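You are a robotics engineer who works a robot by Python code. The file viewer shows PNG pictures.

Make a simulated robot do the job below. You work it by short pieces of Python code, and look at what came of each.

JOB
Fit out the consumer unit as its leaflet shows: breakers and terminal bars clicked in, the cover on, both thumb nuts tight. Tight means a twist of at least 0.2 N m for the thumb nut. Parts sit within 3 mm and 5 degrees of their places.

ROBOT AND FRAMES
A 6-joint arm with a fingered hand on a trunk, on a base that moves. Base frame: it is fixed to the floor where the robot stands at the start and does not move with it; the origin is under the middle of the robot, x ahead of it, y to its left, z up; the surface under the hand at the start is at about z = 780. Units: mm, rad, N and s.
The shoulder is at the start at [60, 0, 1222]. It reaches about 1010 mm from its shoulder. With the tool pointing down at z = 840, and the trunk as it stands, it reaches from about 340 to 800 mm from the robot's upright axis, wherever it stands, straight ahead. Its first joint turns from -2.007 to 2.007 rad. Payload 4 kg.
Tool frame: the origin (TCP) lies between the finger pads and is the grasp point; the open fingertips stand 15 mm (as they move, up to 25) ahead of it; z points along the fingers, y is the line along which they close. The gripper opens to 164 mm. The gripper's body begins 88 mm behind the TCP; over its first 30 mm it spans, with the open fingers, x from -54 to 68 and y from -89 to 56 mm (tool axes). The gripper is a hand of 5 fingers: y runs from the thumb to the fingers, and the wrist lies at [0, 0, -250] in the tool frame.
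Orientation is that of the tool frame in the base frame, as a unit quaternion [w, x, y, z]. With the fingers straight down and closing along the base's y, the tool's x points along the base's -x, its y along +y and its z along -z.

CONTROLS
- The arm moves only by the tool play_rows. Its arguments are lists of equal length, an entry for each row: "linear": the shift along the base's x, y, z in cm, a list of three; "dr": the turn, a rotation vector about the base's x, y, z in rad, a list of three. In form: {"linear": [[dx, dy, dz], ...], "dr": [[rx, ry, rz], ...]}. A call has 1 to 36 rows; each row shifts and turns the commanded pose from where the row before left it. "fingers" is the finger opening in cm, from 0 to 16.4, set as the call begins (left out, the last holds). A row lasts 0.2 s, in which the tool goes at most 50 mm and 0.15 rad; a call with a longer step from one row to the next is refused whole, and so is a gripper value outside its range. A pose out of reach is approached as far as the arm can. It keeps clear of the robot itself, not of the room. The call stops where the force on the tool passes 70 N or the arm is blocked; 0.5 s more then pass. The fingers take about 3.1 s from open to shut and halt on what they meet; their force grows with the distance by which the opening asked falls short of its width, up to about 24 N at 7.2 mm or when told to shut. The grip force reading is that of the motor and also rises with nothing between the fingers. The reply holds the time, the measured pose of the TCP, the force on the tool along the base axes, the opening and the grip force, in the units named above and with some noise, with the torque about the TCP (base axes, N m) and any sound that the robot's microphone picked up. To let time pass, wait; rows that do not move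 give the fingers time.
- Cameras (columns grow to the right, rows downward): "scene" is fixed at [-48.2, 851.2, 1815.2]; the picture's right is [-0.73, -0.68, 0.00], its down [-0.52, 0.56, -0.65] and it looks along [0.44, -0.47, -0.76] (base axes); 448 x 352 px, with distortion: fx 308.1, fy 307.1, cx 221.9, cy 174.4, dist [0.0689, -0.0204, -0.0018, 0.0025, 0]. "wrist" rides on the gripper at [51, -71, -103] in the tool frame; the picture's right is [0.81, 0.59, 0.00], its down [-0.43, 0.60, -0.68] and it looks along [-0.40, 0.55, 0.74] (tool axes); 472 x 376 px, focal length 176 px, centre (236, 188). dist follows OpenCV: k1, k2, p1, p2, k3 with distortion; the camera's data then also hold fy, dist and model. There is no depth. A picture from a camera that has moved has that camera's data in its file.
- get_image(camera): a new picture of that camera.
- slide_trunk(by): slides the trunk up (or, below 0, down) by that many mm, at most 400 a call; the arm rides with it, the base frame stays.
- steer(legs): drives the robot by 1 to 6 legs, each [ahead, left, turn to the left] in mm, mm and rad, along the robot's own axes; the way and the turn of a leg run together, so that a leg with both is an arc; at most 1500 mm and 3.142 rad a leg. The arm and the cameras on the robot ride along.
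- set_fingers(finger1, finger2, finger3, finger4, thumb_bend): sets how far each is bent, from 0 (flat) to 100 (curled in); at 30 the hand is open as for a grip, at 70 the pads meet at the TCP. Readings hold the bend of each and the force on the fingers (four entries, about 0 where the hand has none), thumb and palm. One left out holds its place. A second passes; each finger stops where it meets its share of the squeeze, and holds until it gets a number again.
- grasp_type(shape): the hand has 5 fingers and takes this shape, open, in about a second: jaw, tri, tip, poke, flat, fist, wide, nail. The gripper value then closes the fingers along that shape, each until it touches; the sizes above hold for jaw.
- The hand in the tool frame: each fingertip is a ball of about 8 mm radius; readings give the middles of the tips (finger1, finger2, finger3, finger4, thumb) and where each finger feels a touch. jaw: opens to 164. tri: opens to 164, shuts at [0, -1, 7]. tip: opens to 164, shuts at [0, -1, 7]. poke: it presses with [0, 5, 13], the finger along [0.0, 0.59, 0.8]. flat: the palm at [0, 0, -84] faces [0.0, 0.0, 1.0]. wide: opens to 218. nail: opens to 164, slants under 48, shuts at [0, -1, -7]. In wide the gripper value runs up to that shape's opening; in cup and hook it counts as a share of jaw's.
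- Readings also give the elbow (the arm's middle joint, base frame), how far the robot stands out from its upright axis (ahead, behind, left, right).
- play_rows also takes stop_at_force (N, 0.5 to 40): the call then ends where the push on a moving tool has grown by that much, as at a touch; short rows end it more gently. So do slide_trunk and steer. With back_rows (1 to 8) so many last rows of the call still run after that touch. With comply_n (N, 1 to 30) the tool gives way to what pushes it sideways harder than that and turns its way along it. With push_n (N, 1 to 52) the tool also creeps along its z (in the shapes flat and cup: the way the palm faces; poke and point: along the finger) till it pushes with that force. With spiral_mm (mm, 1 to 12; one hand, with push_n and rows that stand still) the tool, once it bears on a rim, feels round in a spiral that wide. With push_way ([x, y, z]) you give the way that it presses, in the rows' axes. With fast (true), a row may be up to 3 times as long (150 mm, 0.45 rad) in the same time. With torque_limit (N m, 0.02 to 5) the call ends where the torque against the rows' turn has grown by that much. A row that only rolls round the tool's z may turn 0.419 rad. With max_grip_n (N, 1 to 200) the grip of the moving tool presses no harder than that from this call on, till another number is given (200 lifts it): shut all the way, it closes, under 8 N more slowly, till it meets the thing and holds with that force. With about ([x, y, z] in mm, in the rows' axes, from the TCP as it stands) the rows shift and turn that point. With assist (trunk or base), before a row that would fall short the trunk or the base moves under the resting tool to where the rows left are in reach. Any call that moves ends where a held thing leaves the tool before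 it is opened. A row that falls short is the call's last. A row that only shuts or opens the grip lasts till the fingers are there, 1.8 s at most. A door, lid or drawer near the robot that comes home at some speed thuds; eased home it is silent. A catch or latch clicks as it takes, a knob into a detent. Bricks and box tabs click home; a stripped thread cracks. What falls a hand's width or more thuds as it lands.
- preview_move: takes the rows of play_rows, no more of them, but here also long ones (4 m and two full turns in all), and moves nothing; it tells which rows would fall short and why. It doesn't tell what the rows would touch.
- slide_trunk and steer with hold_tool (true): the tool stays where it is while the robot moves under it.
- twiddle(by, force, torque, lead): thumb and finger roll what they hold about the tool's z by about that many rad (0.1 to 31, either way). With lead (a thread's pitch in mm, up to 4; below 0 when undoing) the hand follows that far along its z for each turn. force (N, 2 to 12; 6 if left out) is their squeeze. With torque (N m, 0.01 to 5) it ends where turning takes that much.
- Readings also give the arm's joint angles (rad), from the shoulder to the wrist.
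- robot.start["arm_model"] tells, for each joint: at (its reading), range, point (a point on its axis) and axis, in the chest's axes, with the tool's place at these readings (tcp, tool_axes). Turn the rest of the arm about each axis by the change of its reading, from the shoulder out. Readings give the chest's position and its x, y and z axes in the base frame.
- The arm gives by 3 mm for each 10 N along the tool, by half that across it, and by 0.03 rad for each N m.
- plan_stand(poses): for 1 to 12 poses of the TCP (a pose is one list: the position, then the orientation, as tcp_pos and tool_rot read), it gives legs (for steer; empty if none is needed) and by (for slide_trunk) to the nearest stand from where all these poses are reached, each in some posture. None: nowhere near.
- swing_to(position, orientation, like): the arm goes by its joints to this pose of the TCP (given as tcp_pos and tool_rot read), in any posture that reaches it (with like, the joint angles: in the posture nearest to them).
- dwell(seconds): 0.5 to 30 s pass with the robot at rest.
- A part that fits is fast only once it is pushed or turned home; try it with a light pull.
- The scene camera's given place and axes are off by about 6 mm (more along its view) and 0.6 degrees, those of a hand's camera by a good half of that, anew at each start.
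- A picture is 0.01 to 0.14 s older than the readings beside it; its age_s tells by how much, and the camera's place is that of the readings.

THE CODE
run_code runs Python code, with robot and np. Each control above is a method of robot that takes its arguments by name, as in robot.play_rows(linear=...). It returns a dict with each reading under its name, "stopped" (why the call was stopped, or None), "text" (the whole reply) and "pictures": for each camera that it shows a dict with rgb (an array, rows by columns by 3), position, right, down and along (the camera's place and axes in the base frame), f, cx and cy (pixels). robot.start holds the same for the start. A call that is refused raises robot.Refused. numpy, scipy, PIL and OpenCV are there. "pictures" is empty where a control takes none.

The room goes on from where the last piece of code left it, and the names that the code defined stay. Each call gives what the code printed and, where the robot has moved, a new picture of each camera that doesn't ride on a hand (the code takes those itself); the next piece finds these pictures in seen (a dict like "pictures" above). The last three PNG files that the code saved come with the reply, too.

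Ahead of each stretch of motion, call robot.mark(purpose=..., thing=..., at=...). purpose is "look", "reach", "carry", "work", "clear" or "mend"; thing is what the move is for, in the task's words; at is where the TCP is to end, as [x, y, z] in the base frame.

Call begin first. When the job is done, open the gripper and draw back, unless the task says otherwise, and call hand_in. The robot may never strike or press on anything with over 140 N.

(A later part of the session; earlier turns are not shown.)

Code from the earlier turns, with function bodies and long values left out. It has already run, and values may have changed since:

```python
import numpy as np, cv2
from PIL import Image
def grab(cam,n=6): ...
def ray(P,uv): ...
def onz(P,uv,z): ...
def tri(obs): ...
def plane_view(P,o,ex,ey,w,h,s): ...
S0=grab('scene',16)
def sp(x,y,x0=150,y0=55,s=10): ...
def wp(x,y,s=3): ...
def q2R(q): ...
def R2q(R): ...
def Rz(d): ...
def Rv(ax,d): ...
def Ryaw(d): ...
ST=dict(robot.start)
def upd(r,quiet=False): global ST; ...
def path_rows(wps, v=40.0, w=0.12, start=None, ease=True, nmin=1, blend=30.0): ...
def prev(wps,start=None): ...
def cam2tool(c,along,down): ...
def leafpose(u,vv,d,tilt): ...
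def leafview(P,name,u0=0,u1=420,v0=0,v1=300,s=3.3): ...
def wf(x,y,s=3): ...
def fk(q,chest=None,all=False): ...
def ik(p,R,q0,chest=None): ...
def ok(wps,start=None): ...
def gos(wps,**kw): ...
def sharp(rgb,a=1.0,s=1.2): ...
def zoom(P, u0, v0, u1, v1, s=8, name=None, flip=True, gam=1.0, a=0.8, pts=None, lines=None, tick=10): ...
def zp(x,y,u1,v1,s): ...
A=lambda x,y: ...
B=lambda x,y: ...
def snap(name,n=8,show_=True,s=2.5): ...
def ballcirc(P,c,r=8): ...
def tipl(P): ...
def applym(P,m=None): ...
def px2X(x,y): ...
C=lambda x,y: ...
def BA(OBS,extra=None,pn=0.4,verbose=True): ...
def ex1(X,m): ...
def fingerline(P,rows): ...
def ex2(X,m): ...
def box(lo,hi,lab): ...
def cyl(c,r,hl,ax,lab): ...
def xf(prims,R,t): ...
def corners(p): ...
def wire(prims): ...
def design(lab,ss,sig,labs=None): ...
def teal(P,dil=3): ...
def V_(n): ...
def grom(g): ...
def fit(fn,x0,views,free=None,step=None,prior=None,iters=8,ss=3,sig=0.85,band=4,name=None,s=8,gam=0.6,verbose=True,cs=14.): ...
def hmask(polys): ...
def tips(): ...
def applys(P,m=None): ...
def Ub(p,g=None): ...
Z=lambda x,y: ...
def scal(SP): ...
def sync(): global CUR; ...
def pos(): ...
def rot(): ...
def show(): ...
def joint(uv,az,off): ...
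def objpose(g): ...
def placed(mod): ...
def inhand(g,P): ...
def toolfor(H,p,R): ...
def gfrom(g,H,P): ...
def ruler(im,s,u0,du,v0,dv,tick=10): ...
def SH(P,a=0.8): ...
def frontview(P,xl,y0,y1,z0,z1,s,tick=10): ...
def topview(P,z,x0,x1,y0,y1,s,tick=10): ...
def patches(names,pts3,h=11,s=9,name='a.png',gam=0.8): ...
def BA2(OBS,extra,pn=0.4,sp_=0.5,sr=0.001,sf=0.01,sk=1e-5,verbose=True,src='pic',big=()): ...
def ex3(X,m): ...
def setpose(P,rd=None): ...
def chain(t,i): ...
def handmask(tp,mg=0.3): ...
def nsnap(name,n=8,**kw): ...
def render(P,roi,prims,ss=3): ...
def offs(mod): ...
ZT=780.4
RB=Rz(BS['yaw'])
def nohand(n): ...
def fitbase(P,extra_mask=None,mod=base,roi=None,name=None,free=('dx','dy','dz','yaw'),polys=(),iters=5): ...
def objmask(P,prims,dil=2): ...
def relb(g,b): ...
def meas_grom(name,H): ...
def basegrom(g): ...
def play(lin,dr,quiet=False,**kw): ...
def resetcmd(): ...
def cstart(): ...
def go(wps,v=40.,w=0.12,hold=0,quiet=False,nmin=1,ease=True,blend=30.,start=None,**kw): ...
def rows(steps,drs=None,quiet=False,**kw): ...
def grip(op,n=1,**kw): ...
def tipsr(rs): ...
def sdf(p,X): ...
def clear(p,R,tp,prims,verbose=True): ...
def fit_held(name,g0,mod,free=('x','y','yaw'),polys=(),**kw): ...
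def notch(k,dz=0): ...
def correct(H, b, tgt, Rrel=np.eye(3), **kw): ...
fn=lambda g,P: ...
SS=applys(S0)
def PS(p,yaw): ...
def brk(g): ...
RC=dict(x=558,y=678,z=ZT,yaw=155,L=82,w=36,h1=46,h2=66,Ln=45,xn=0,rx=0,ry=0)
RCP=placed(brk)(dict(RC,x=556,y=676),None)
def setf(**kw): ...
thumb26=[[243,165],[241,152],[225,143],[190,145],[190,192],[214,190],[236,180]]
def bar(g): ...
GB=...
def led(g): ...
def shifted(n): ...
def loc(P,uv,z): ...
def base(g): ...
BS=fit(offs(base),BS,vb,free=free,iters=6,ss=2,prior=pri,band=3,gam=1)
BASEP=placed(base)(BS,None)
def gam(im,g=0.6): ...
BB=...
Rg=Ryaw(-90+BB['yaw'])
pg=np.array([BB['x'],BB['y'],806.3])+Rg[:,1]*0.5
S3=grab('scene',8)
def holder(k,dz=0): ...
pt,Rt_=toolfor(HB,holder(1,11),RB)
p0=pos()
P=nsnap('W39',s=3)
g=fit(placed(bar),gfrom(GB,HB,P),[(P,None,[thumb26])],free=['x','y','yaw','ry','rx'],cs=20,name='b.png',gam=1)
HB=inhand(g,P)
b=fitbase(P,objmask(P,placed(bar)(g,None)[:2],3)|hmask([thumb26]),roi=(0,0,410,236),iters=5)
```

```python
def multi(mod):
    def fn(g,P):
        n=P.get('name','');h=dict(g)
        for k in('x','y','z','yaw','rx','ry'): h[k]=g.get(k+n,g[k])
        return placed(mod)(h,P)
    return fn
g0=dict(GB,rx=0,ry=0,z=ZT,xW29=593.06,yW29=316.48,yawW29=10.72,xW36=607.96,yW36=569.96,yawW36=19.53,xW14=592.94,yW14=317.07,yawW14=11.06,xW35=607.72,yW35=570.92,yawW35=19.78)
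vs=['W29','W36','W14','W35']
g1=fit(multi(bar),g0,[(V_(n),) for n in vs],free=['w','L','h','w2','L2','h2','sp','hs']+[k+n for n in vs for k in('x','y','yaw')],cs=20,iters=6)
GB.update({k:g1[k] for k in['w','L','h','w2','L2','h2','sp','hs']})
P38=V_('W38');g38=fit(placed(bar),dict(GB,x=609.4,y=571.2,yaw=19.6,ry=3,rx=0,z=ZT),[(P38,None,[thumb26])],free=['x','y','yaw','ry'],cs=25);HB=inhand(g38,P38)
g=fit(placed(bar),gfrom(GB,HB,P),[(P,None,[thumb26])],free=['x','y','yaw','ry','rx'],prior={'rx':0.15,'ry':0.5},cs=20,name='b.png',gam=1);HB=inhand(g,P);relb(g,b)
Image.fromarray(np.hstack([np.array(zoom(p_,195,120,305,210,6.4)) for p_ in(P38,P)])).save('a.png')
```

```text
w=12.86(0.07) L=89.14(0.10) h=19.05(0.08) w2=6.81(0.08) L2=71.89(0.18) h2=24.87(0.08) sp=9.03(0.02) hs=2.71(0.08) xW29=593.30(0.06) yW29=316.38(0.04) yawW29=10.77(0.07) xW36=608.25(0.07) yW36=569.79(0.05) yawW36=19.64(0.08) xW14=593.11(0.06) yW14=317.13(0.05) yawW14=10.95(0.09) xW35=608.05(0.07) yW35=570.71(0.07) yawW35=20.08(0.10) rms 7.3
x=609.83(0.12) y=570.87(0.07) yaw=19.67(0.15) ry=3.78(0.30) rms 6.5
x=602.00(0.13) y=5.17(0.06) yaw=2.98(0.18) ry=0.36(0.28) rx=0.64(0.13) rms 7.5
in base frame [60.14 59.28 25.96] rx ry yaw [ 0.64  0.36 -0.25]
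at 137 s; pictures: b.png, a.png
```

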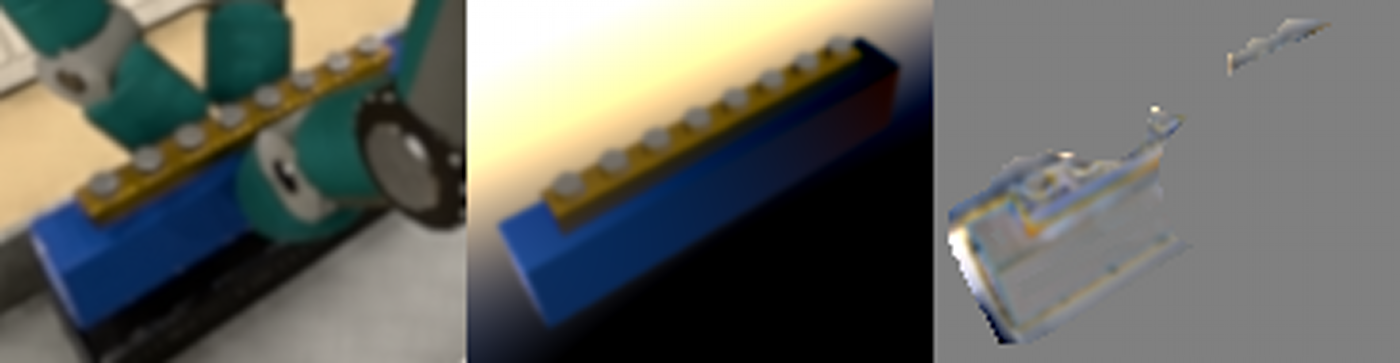

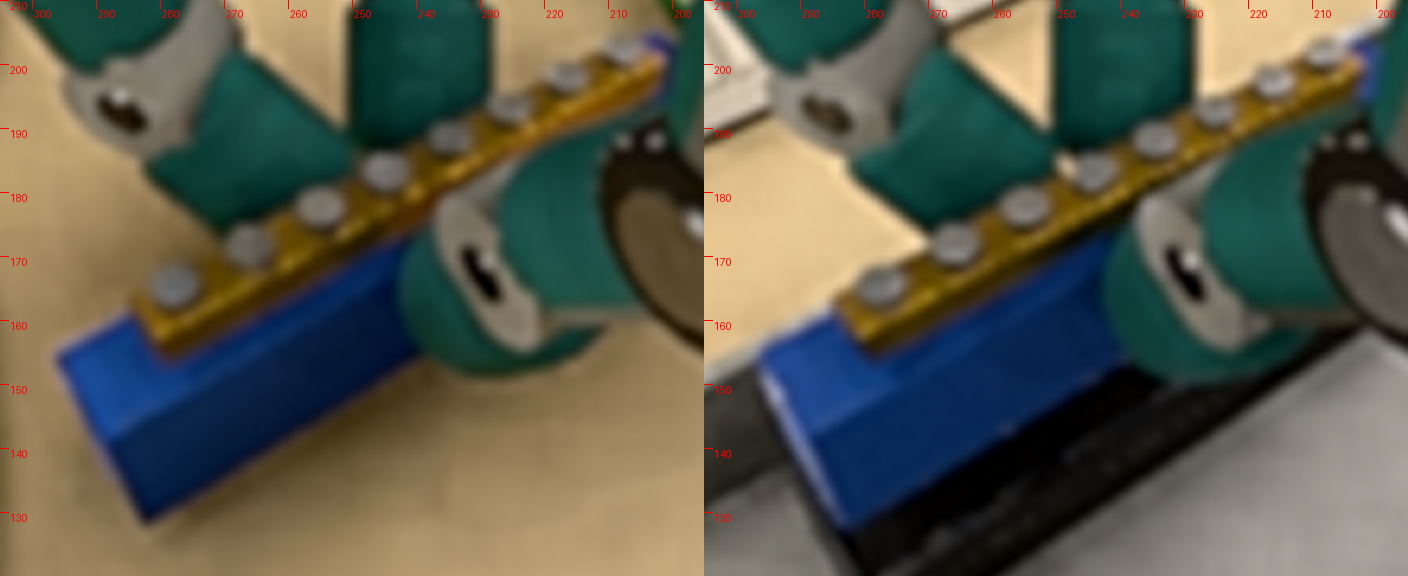

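```python
robot.mark(purpose='work',thing='blue terminal bar',at=(pos()+[0,0,-13]).tolist())
correct(HB,b,[60.2,57.9,19.5])
p0=pos()
r=rows([[0,0,-1.5]]*6,stop_at_force=4)
print(pos()-p0)
r=rows([[0,0,0]]*6,push_n=10,push_way=[0,0,-1])
print(pos()-p0);tips()
P=nsnap('W40',show_=False)
zoom(P,180,100,320,230,10,'b.png',gam=0.7)
```

```text
corr [-0.05 -1.1  -6.48] [-0.62 -0.4   0.25]
t 138.3 pos [598.3   4.7 824.1] rd [598.7, 5.1, 824.1] yaw -86.0 z [ 0.081 -0.005 -0.997] F [0.8, 0.0, -0.3] M [-0.02, 0.0, 0.03] open 76.7 grip 12.1  
   > touch: [-, [8.7, 9.9, 6.5], [-8.5, 10.4, 7.6], -, [0.1, -3.8, 7.7]]
t 139.6 pos [598.2   4.  822.5] rd [598.2, 3.7, 822.1] yaw -85.9 z [ 0.08  -0.005 -0.997] F [-1.9, 0.3, -1.5] M [0.01, 0.04, 0.01] open 76.7 grip 12.9 STOP stopped in row 4: the force on the tool changed by as much as was asked; the commanded pose now lies on the row's line, as far along as the tool got
   > touch: [-, [8.2, 9.9, 7.4], [-8.7, 10.1, 8.2], -, [0.1, -4.7, 8.5]]
   > stopped in row 4: the force on the tool changed by as much as was asked; the commanded pose now lies on the row's line, as far along as the tool got
[-0.10868567 -0.66479854 -1.57448448]
t 140.9 pos [598.3   4.4 819.8] rd [598.7, 4.9, 819.5] yaw -86.2 z [ 0.077  0.006 -0.997] F [-3.5, -0.9, 9.9] M [0.31, 0.19, -0.02] open 77.2 grip 16.4  
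   > mean force: [-2.76, -1.24, 7.42]
   > touch: [[97.7, -29.4, 9.8], [9.4, 10.1, 6.1], [-8.8, 9.8, 8.1], -, [0.2, -4.4, 7.8]]
   > heard: snap
[-0.04026618 -0.26867084 -4.31013893]
tips [[89.8, -28.7, 4.9], [9.6, 16.7, 6.4], [-9.2, 15.0, 7.8], [-113.4, -37.4, -11.6], [0.3, -9.3, 6.8]] bend [26.0, 65.0, 65.0, 0.0, 70.0] ff [4.0, 6.0, 6.1, 0.0, 15.9, 0.0]
at 141 s; pictures: scene, b.png
```

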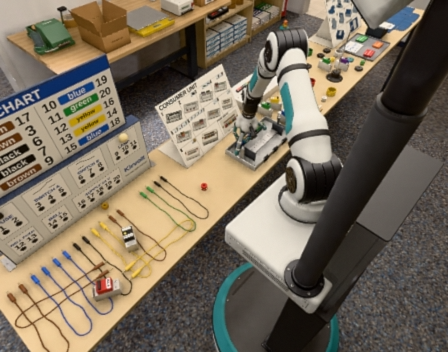

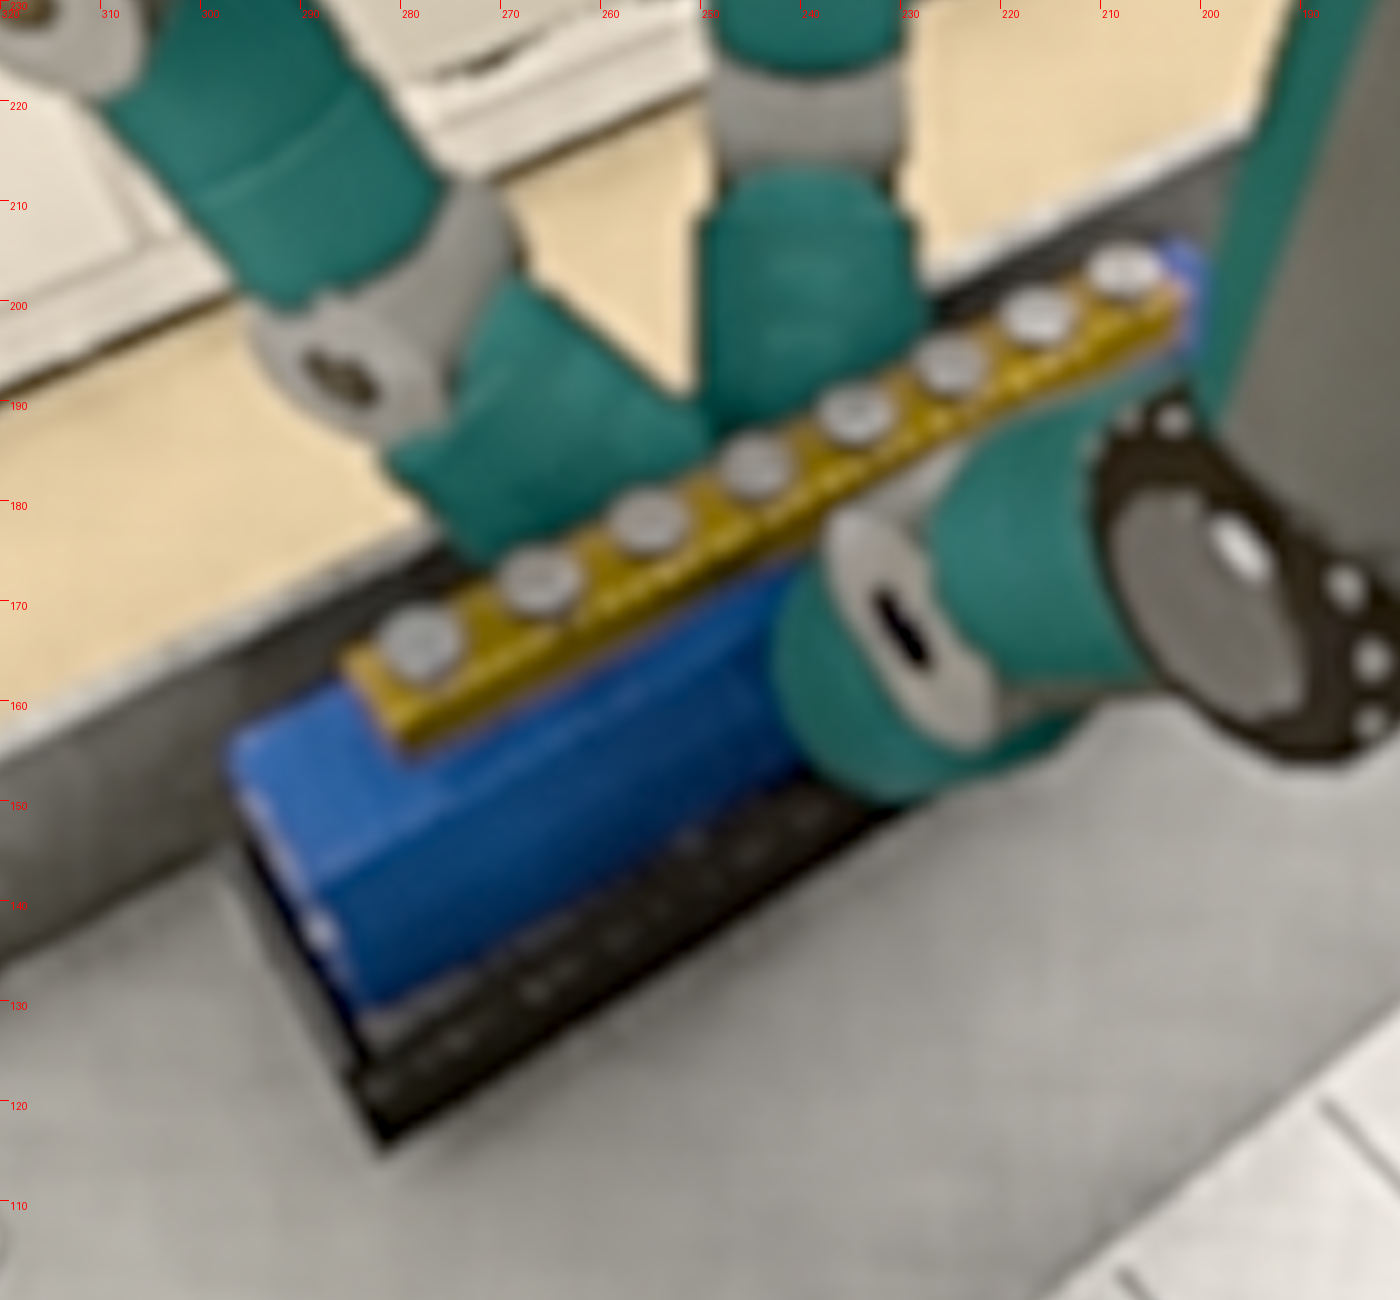

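```python
p0=pos()
rows([[0,0,1.4]]*5+[[0,0,0]]*3)
print(pos()-p0)
MS=dict(RC,x=460,y=843,yaw=-117)
zoom(SS,85,265,130,310,24,'c.png',flip=False,lines=wire(placed(brk)(MS,None)))
zoom(V_('W35'),290,0,472,140,7,'a.png',lines=wire(placed(brk)(dict(RC,x=556,y=676),None)))
```

```text
t 142.6 pos [599.4   4.1 822. ] rd [599.9, 4.7, 822.4] yaw -86.1 z [ 0.079 -0.002 -0.997] F [-0.9, -1.1, -5.8] M [0.04, 0.06, 0.0] open 76.9 grip 11.6  
   > mean force: [-0.55, -1.32, -4.54]
   > touch: [[98.4, -28.2, 9.6], [8.9, 10.2, 7.2], [-9.0, 9.6, 7.9], -, [0.5, -3.9, 8.0]]
[ 1.12412625 -0.33291823  2.21374788]
at 143 s; pictures: scene, c.png, a.png
```

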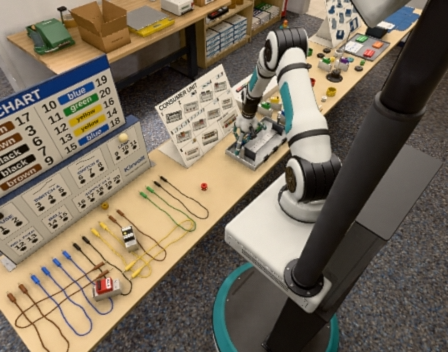

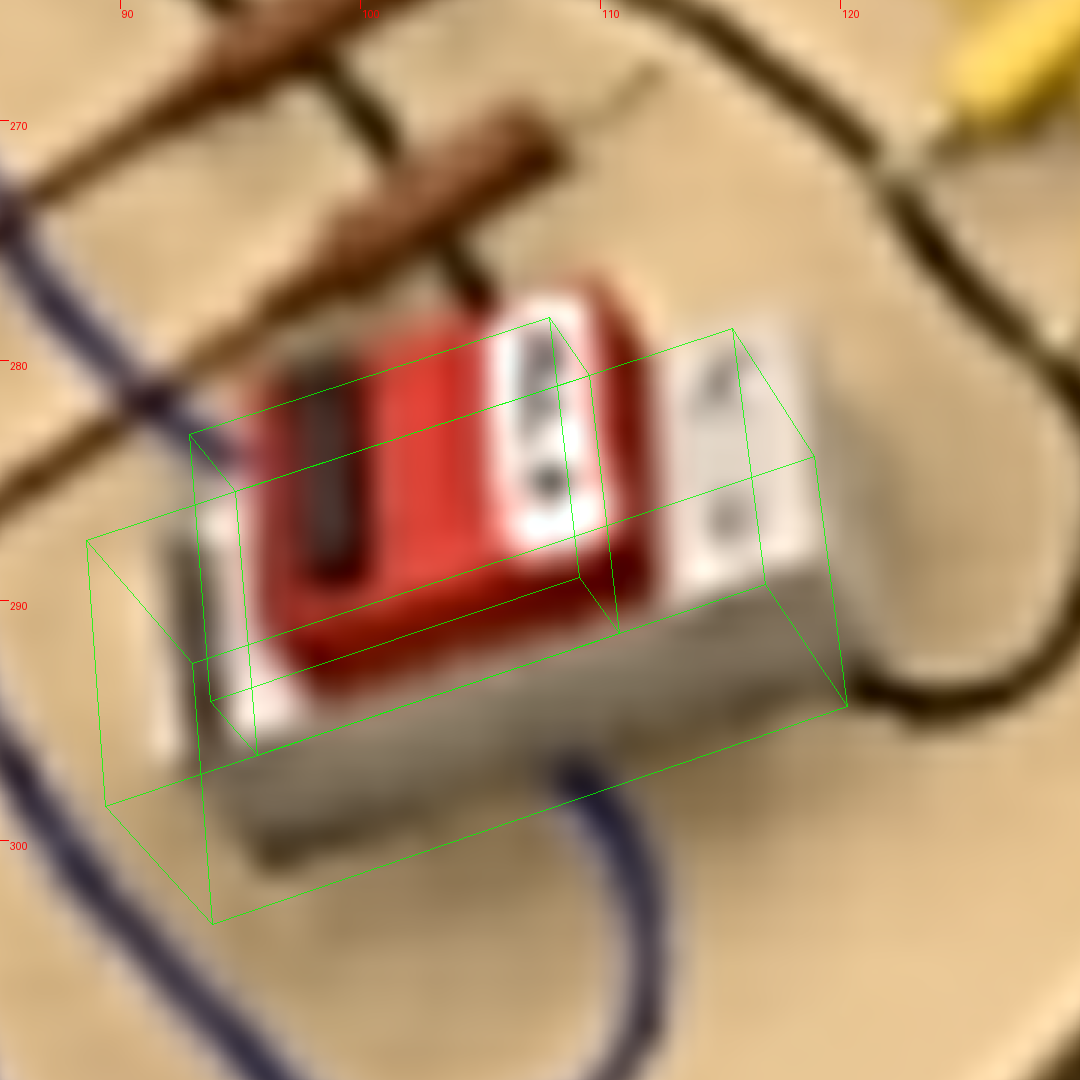

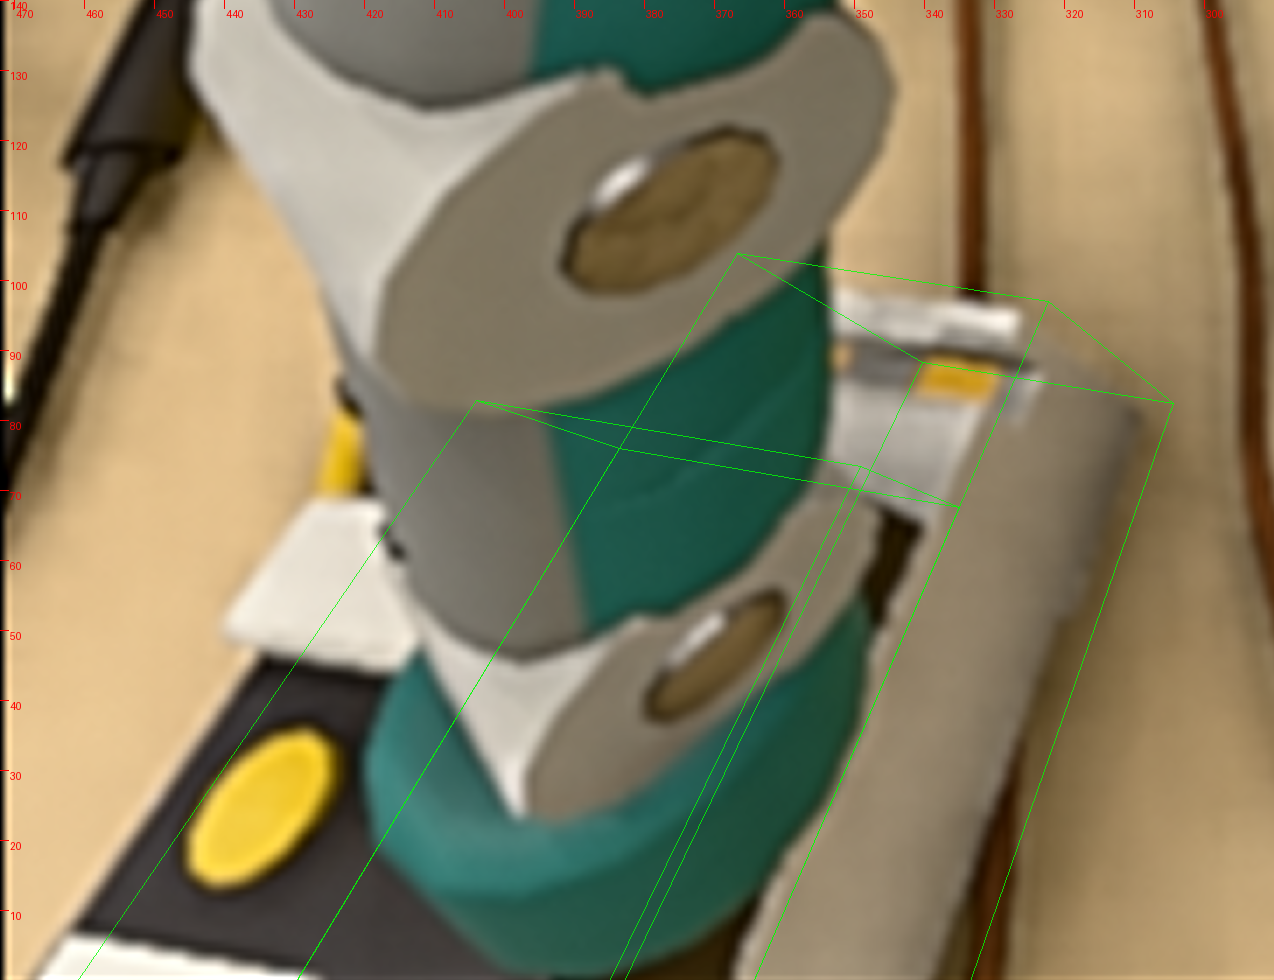

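```python
zoom(V_('W31'),0,130,140,300,8,'a.png',gam=0.8)
zoom(V_('W26'),170,200,280,310,11,'b.png',gam=0.8)
zoom(V_('W7'),0,230,110,330,11,'c.png',gam=0.8)
```

```text
at 143 s; pictures: a.png, b.png, c.png
```

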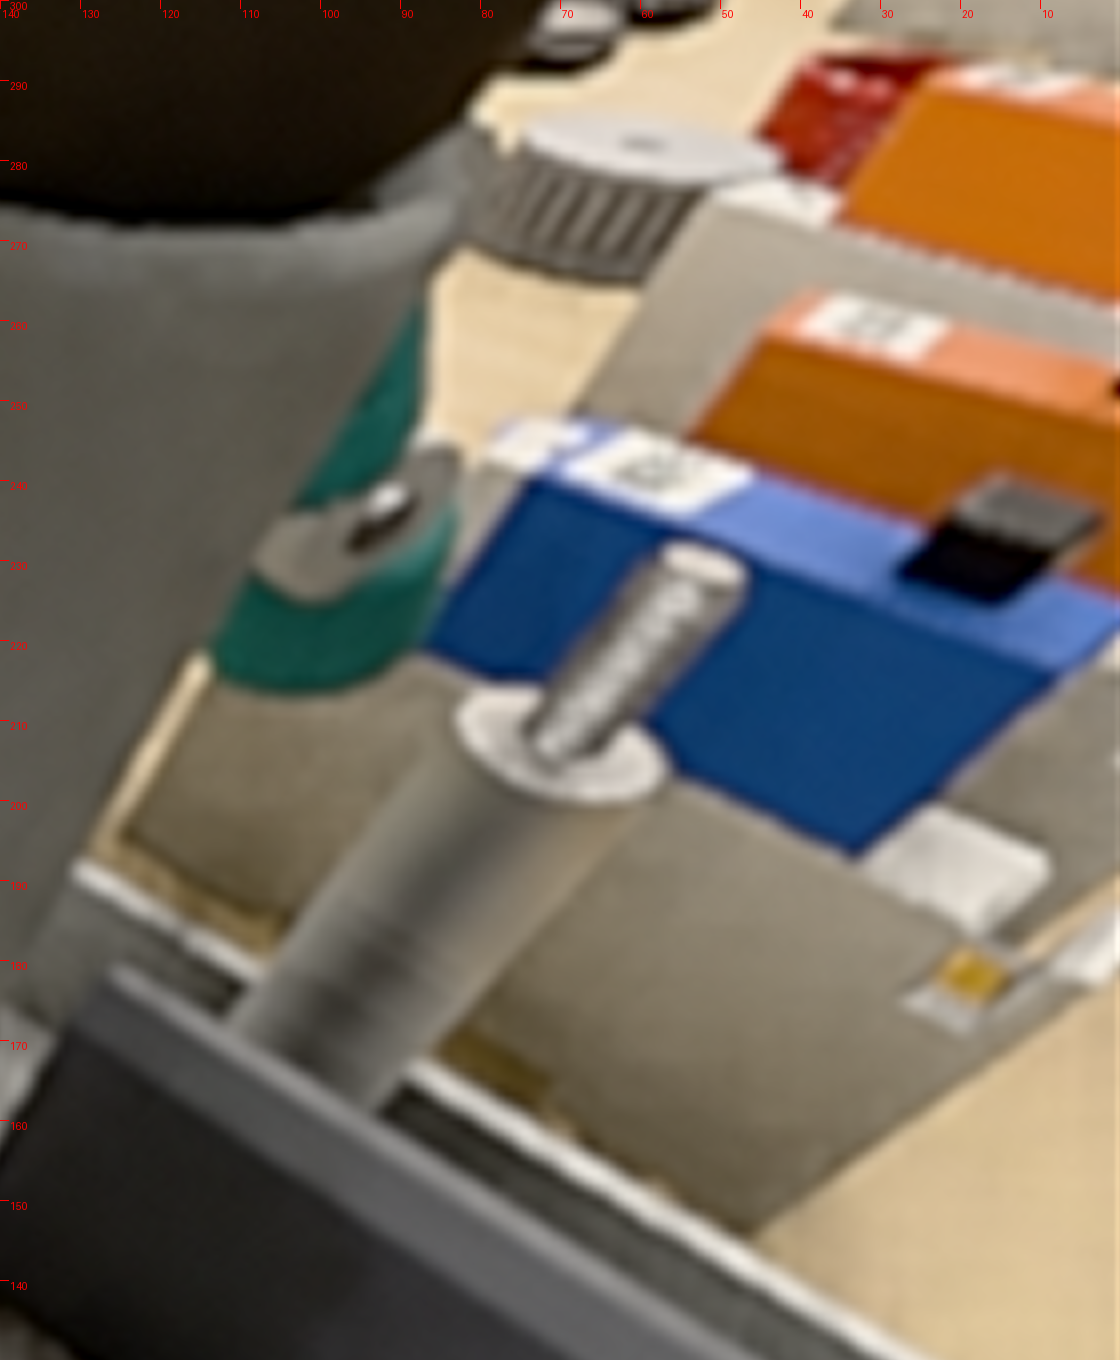

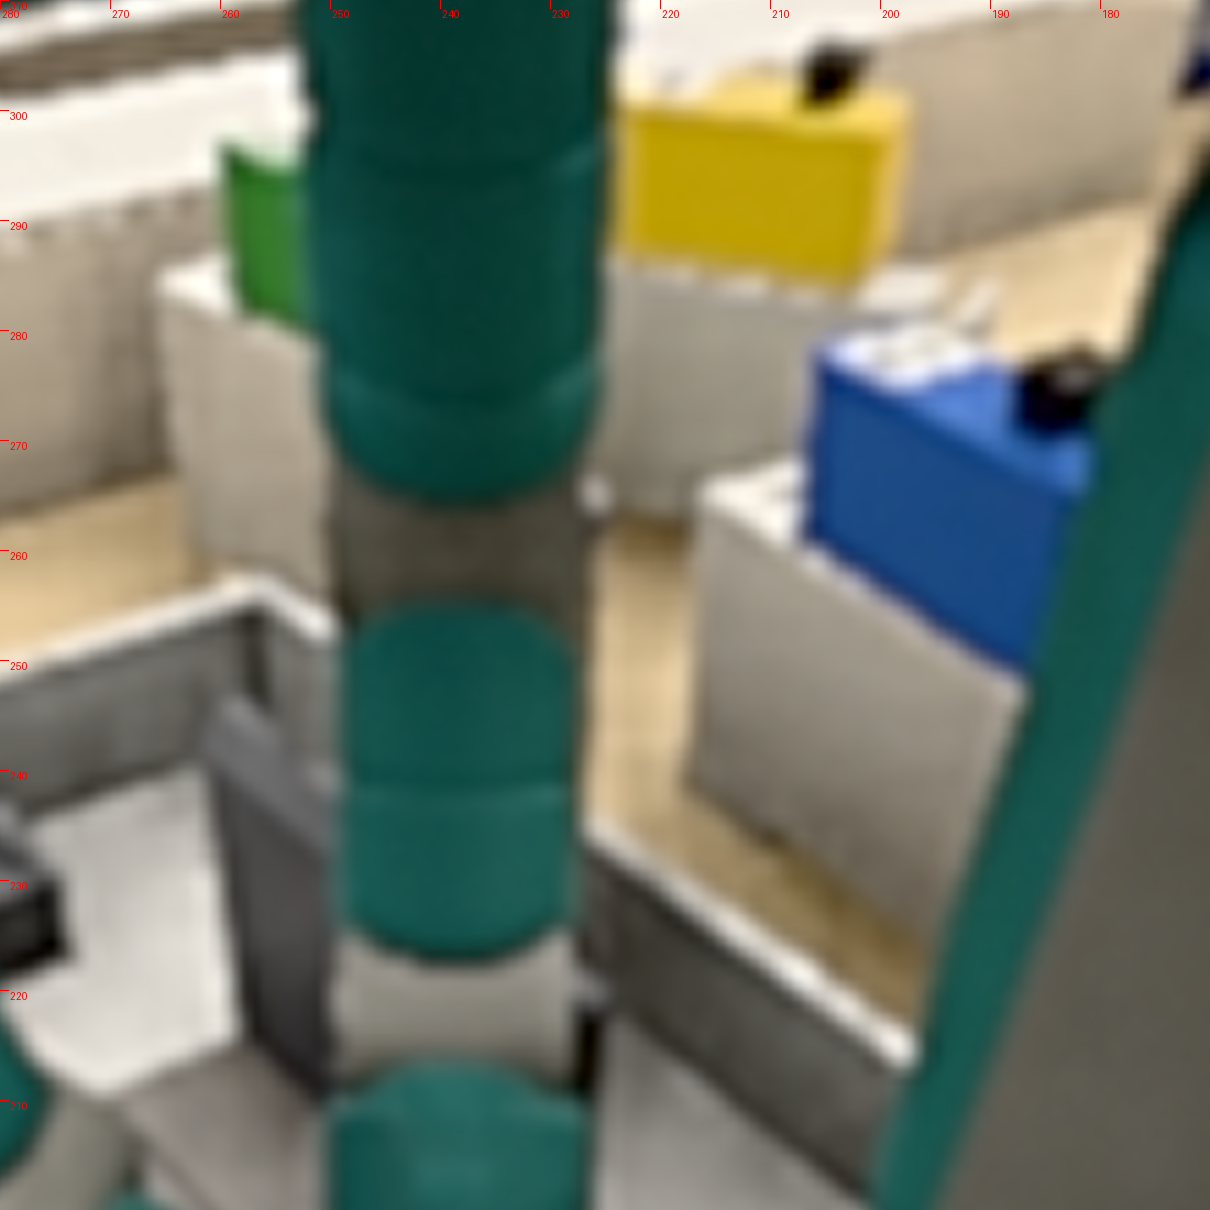

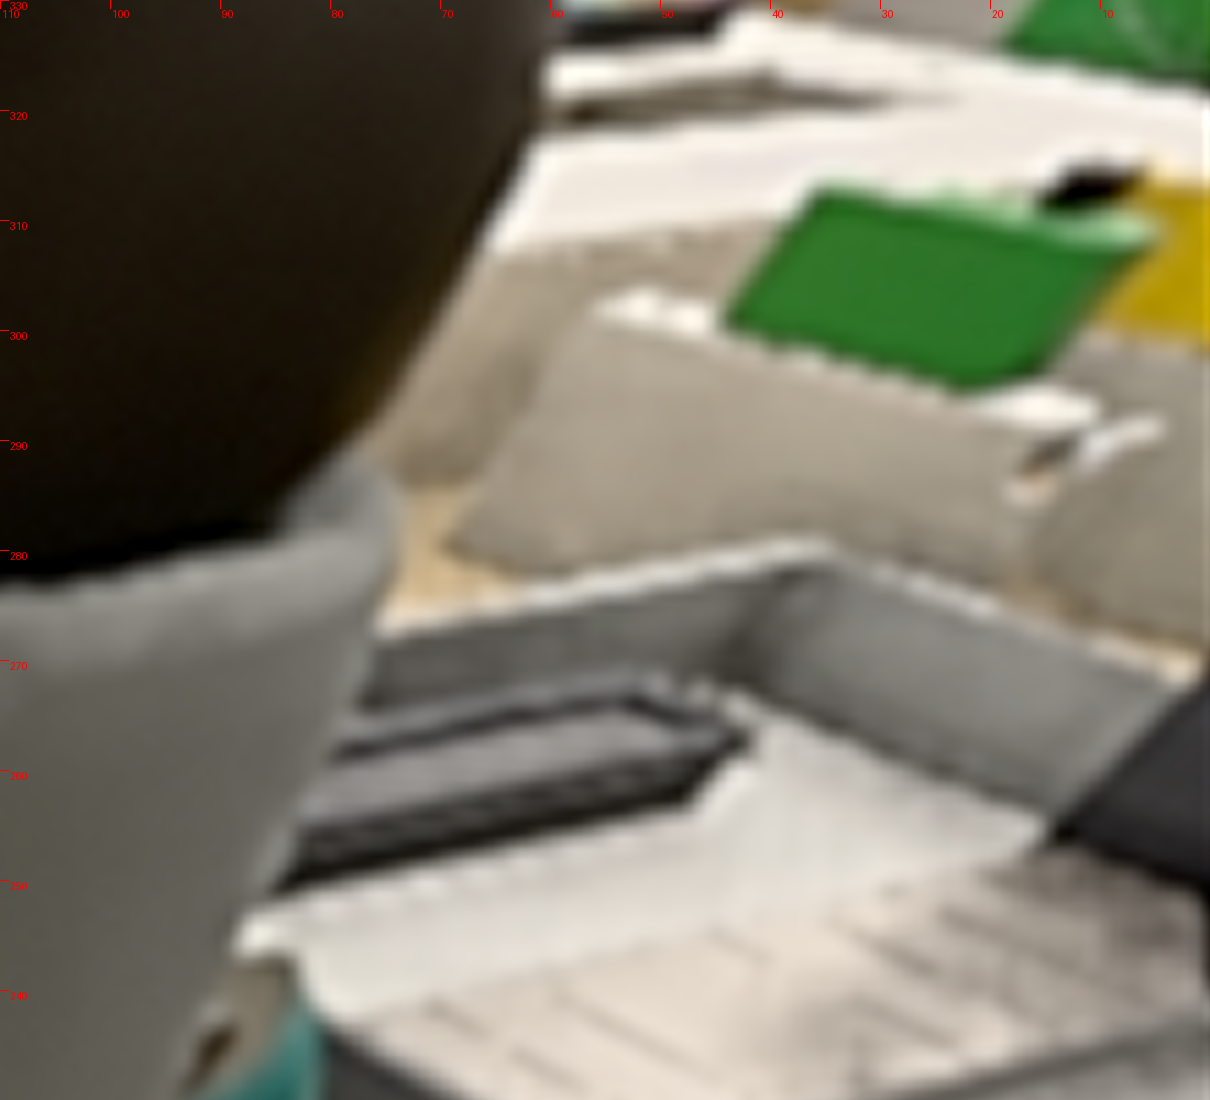

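```python
print(tri([(V_('W31'),zp(528,478,140,300,8)),(V_('W26'),zp(815,358,280,310,11))]))
print(tri([(V_('W31'),zp(420,652,140,300,8)),(V_('W26'),zp(803,540,280,310,11))]))
print(tri([(V_('W31'),zp(118,840,140,300,8)),(V_('W26'),zp(690,790,280,310,11))]))
print(tri([(V_('W31'),zp(1055,678,140,300,8)),(V_('W0'),B(253,156))]))
def brk(g):
    L,w,h1,h2,Ln,xn=g['L']/2,g['w']/2,g['h1'],g['h2'],g['Ln']/2,g['xn']
    s0,s1,sd=-L+g['s0'],-L+g['s1'],g['sd'];r0,r1,rd=g['rc']-g['rl']/2,g['rc']+g['rl']/2,g['rd']
    P=[box([-L,-w,rd],[L,w,h1-sd],1),box([s1,-w,h1-sd],[L,w,h1],1),box([-L,-w,h1-sd],[s0,w,h1],1),box([-L,-w,0],[r0,w,rd],1),box([r1,-w,0],[L,w,rd],1),
       box([xn-Ln,-w,h1],[xn+Ln,w,h2],2),box([g['tx']-g['tl']/2,-w+g['ti'],h2],[g['tx']+g['tl']/2,w-g['ti'],h2+g['th']],3),box([g['lx']-g['ll']/2,-w+g['li'],h2],[g['lx']+g['ll']/2,w-g['li'],h2+0.1],4),
       box([s0,-w+0.01,h1-sd],[s1,w-0.01,h1-sd+0.05],5)]
    return P
MB=dict(x=560,y=-256,z=ZT,yaw=0,rx=0,ry=0,L=84,w=17.7,h1=46,h2=68,Ln=45,xn=0,s0=3,s1=10,sd=7,rc=0,rl=36,rd=3.5,tx=-11,tl=8,ti=3.5,th=5,lx=14,ll=11,li=1.2)
```

```text
(array([ 580.06129953, -257.63192075,  847.20127606]), [array([-0.2,  0.3]), array([ 0.1, -0.2])])
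(array([ 579.51494873, -258.71871046,  824.74918779]), [array([-0.3,  0.5]), array([ 0.1, -0.4])])
(array([ 598.97077281, -259.76374134,  778.56655454]), [array([-0.1,  0.2]), array([ 0.1, -0.1])])
(array([ 535.59397142, -256.90104855,  846.59874743]), [array([-1.6, -1.1]), array([-0.5,  0.4])])
at 143 s; pictures: none, as the robot has not moved
```

```python
MB.update(x=557.5,y=-266.3,yaw=-2,h1=45,h2=67)
P31=V_('W31');P31['hand']=handmask(P31['tips'])|objmask(P31,[q for q in offs(base)(BS,P31) if q['lab'] in(4,12,14,8)],2)
P26=V_('W26');P26['hand']=P26['hand']|objmask(P26,[q for q in offs(base)(BS,P26) if q['lab'] in(4,12,14,8)],2)
g0=dict(MB,dxW31=1.25,dyW31=-0.46,dxW26=1.27,dyW26=-0.74,dxW0=0.26,dyW0=0.17,dzW0=-0.95)
MB=fit(offs(brk),g0,[(P31,),(P26,),(V_('W0'),)],free=['x','y','yaw','L','w','h1','h2','Ln','xn','s0','s1','sd','rc','rl','rd','tx','tl','ti','th','lx','ll','li'],prior={'rc':2,'rl':1,'rd':1,'xn':1,'w':0.3},cs=20,iters=10,name='a.png',gam=1)
```

```text
x=557.21(0.11) y=-265.38(0.06) yaw=-2.38(0.11) L=81.33(0.22) w=17.34(0.07) h1=44.22(0.06) h2=67.71(0.04) Ln=44.28(0.09) xn=-0.50(0.12) s0=3.03(0.12) s1=8.50(0.08) sd=10.86(0.32) rc=-0.01(2.00) rl=35.90(1.00) rd=-2.00(0.30) tx=-11.50(0.12) tl=7.75(0.08) ti=3.41(0.10) th=7.41(0.07) lx=16.77(0.16) ll=17.23(0.21) li=0.17(0.10) rms 8.6
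at 143 s; pictures: a.png
```

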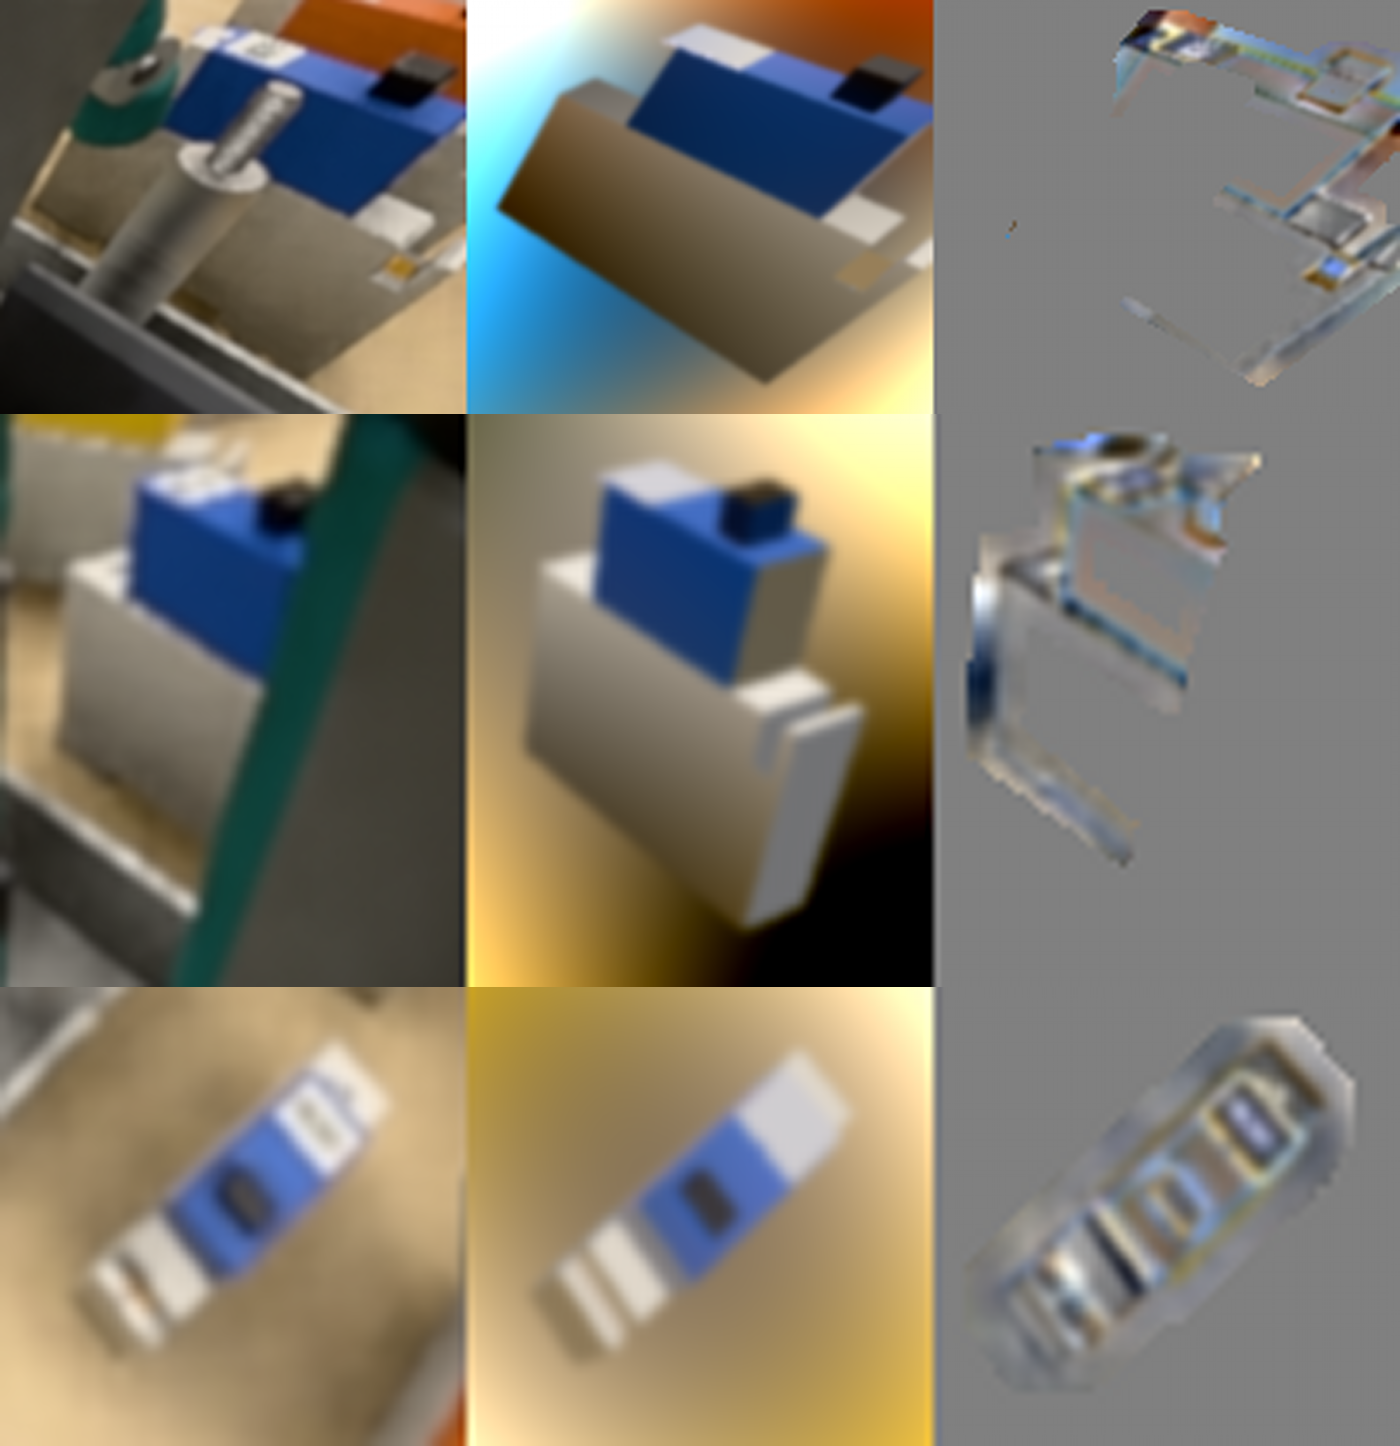

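```python
MB.update(rd=3.5,rc=0,rl=36,L=82,w=17.5,Ln=45,xn=0,h1=44.5,h2=68,lx=14.5,ll=12,li=1.2,th=7)
def sideview(P,g,s=7,side=1):
    p_,R_=objpose(g);p_=p_+np.array([g.get('dx'+P['name'],0),g.get('dy'+P['name'],0),0])
    return ruler(plane_view(SH(P),p_+R_@np.array([50,side*g['w']/2,80]),-R_[:,0],-R_[:,2],100,90,s),s,50,-1,80,-1,5)
Image.fromarray(np.hstack([sideview(V_('W31'),MB),sideview(V_('W26'),MB)])).save('a.png')
DB={k:v for k,v in MB.items() if not k.startswith(('dx','dy','dz'))}
D2=dict(DB,w=35.5)
RC=fit(placed(brk),dict(D2,x=556,y=676,yaw=155),[(V_('W22'),),(V_('W35'),)],free=['x','y','yaw','w','tx','tl','ti','th','lx','ll','li'],cs=20,iters=10,name='b.png',gam=1)
D2.update({k:RC[k] for k in['tx','tl','ti','th','lx','ll','li']})
MS=fit(placed(brk),dict(D2,x=462,y=836,yaw=-117),[(SS,)],free=['x','y','yaw'],step={'x':0.6,'y':0.6,'yaw':1},cs=20,iters=10,name='c.png',gam=1)
```

```text
x=555.21(0.02) y=678.38(0.02) yaw=156.55(0.05) w=35.10(0.03) tx=-12.52(0.12) tl=5.98(0.28) ti=3.32(0.15) th=8.74(0.34) lx=14.10(0.03) ll=12.10(0.04) li=0.62(0.03) rms 8.7
x=459.70(0.15) y=835.47(0.11) yaw=-118.36(0.36) rms 10.8
at 143 s; pictures: a.png, b.png, c.png
```

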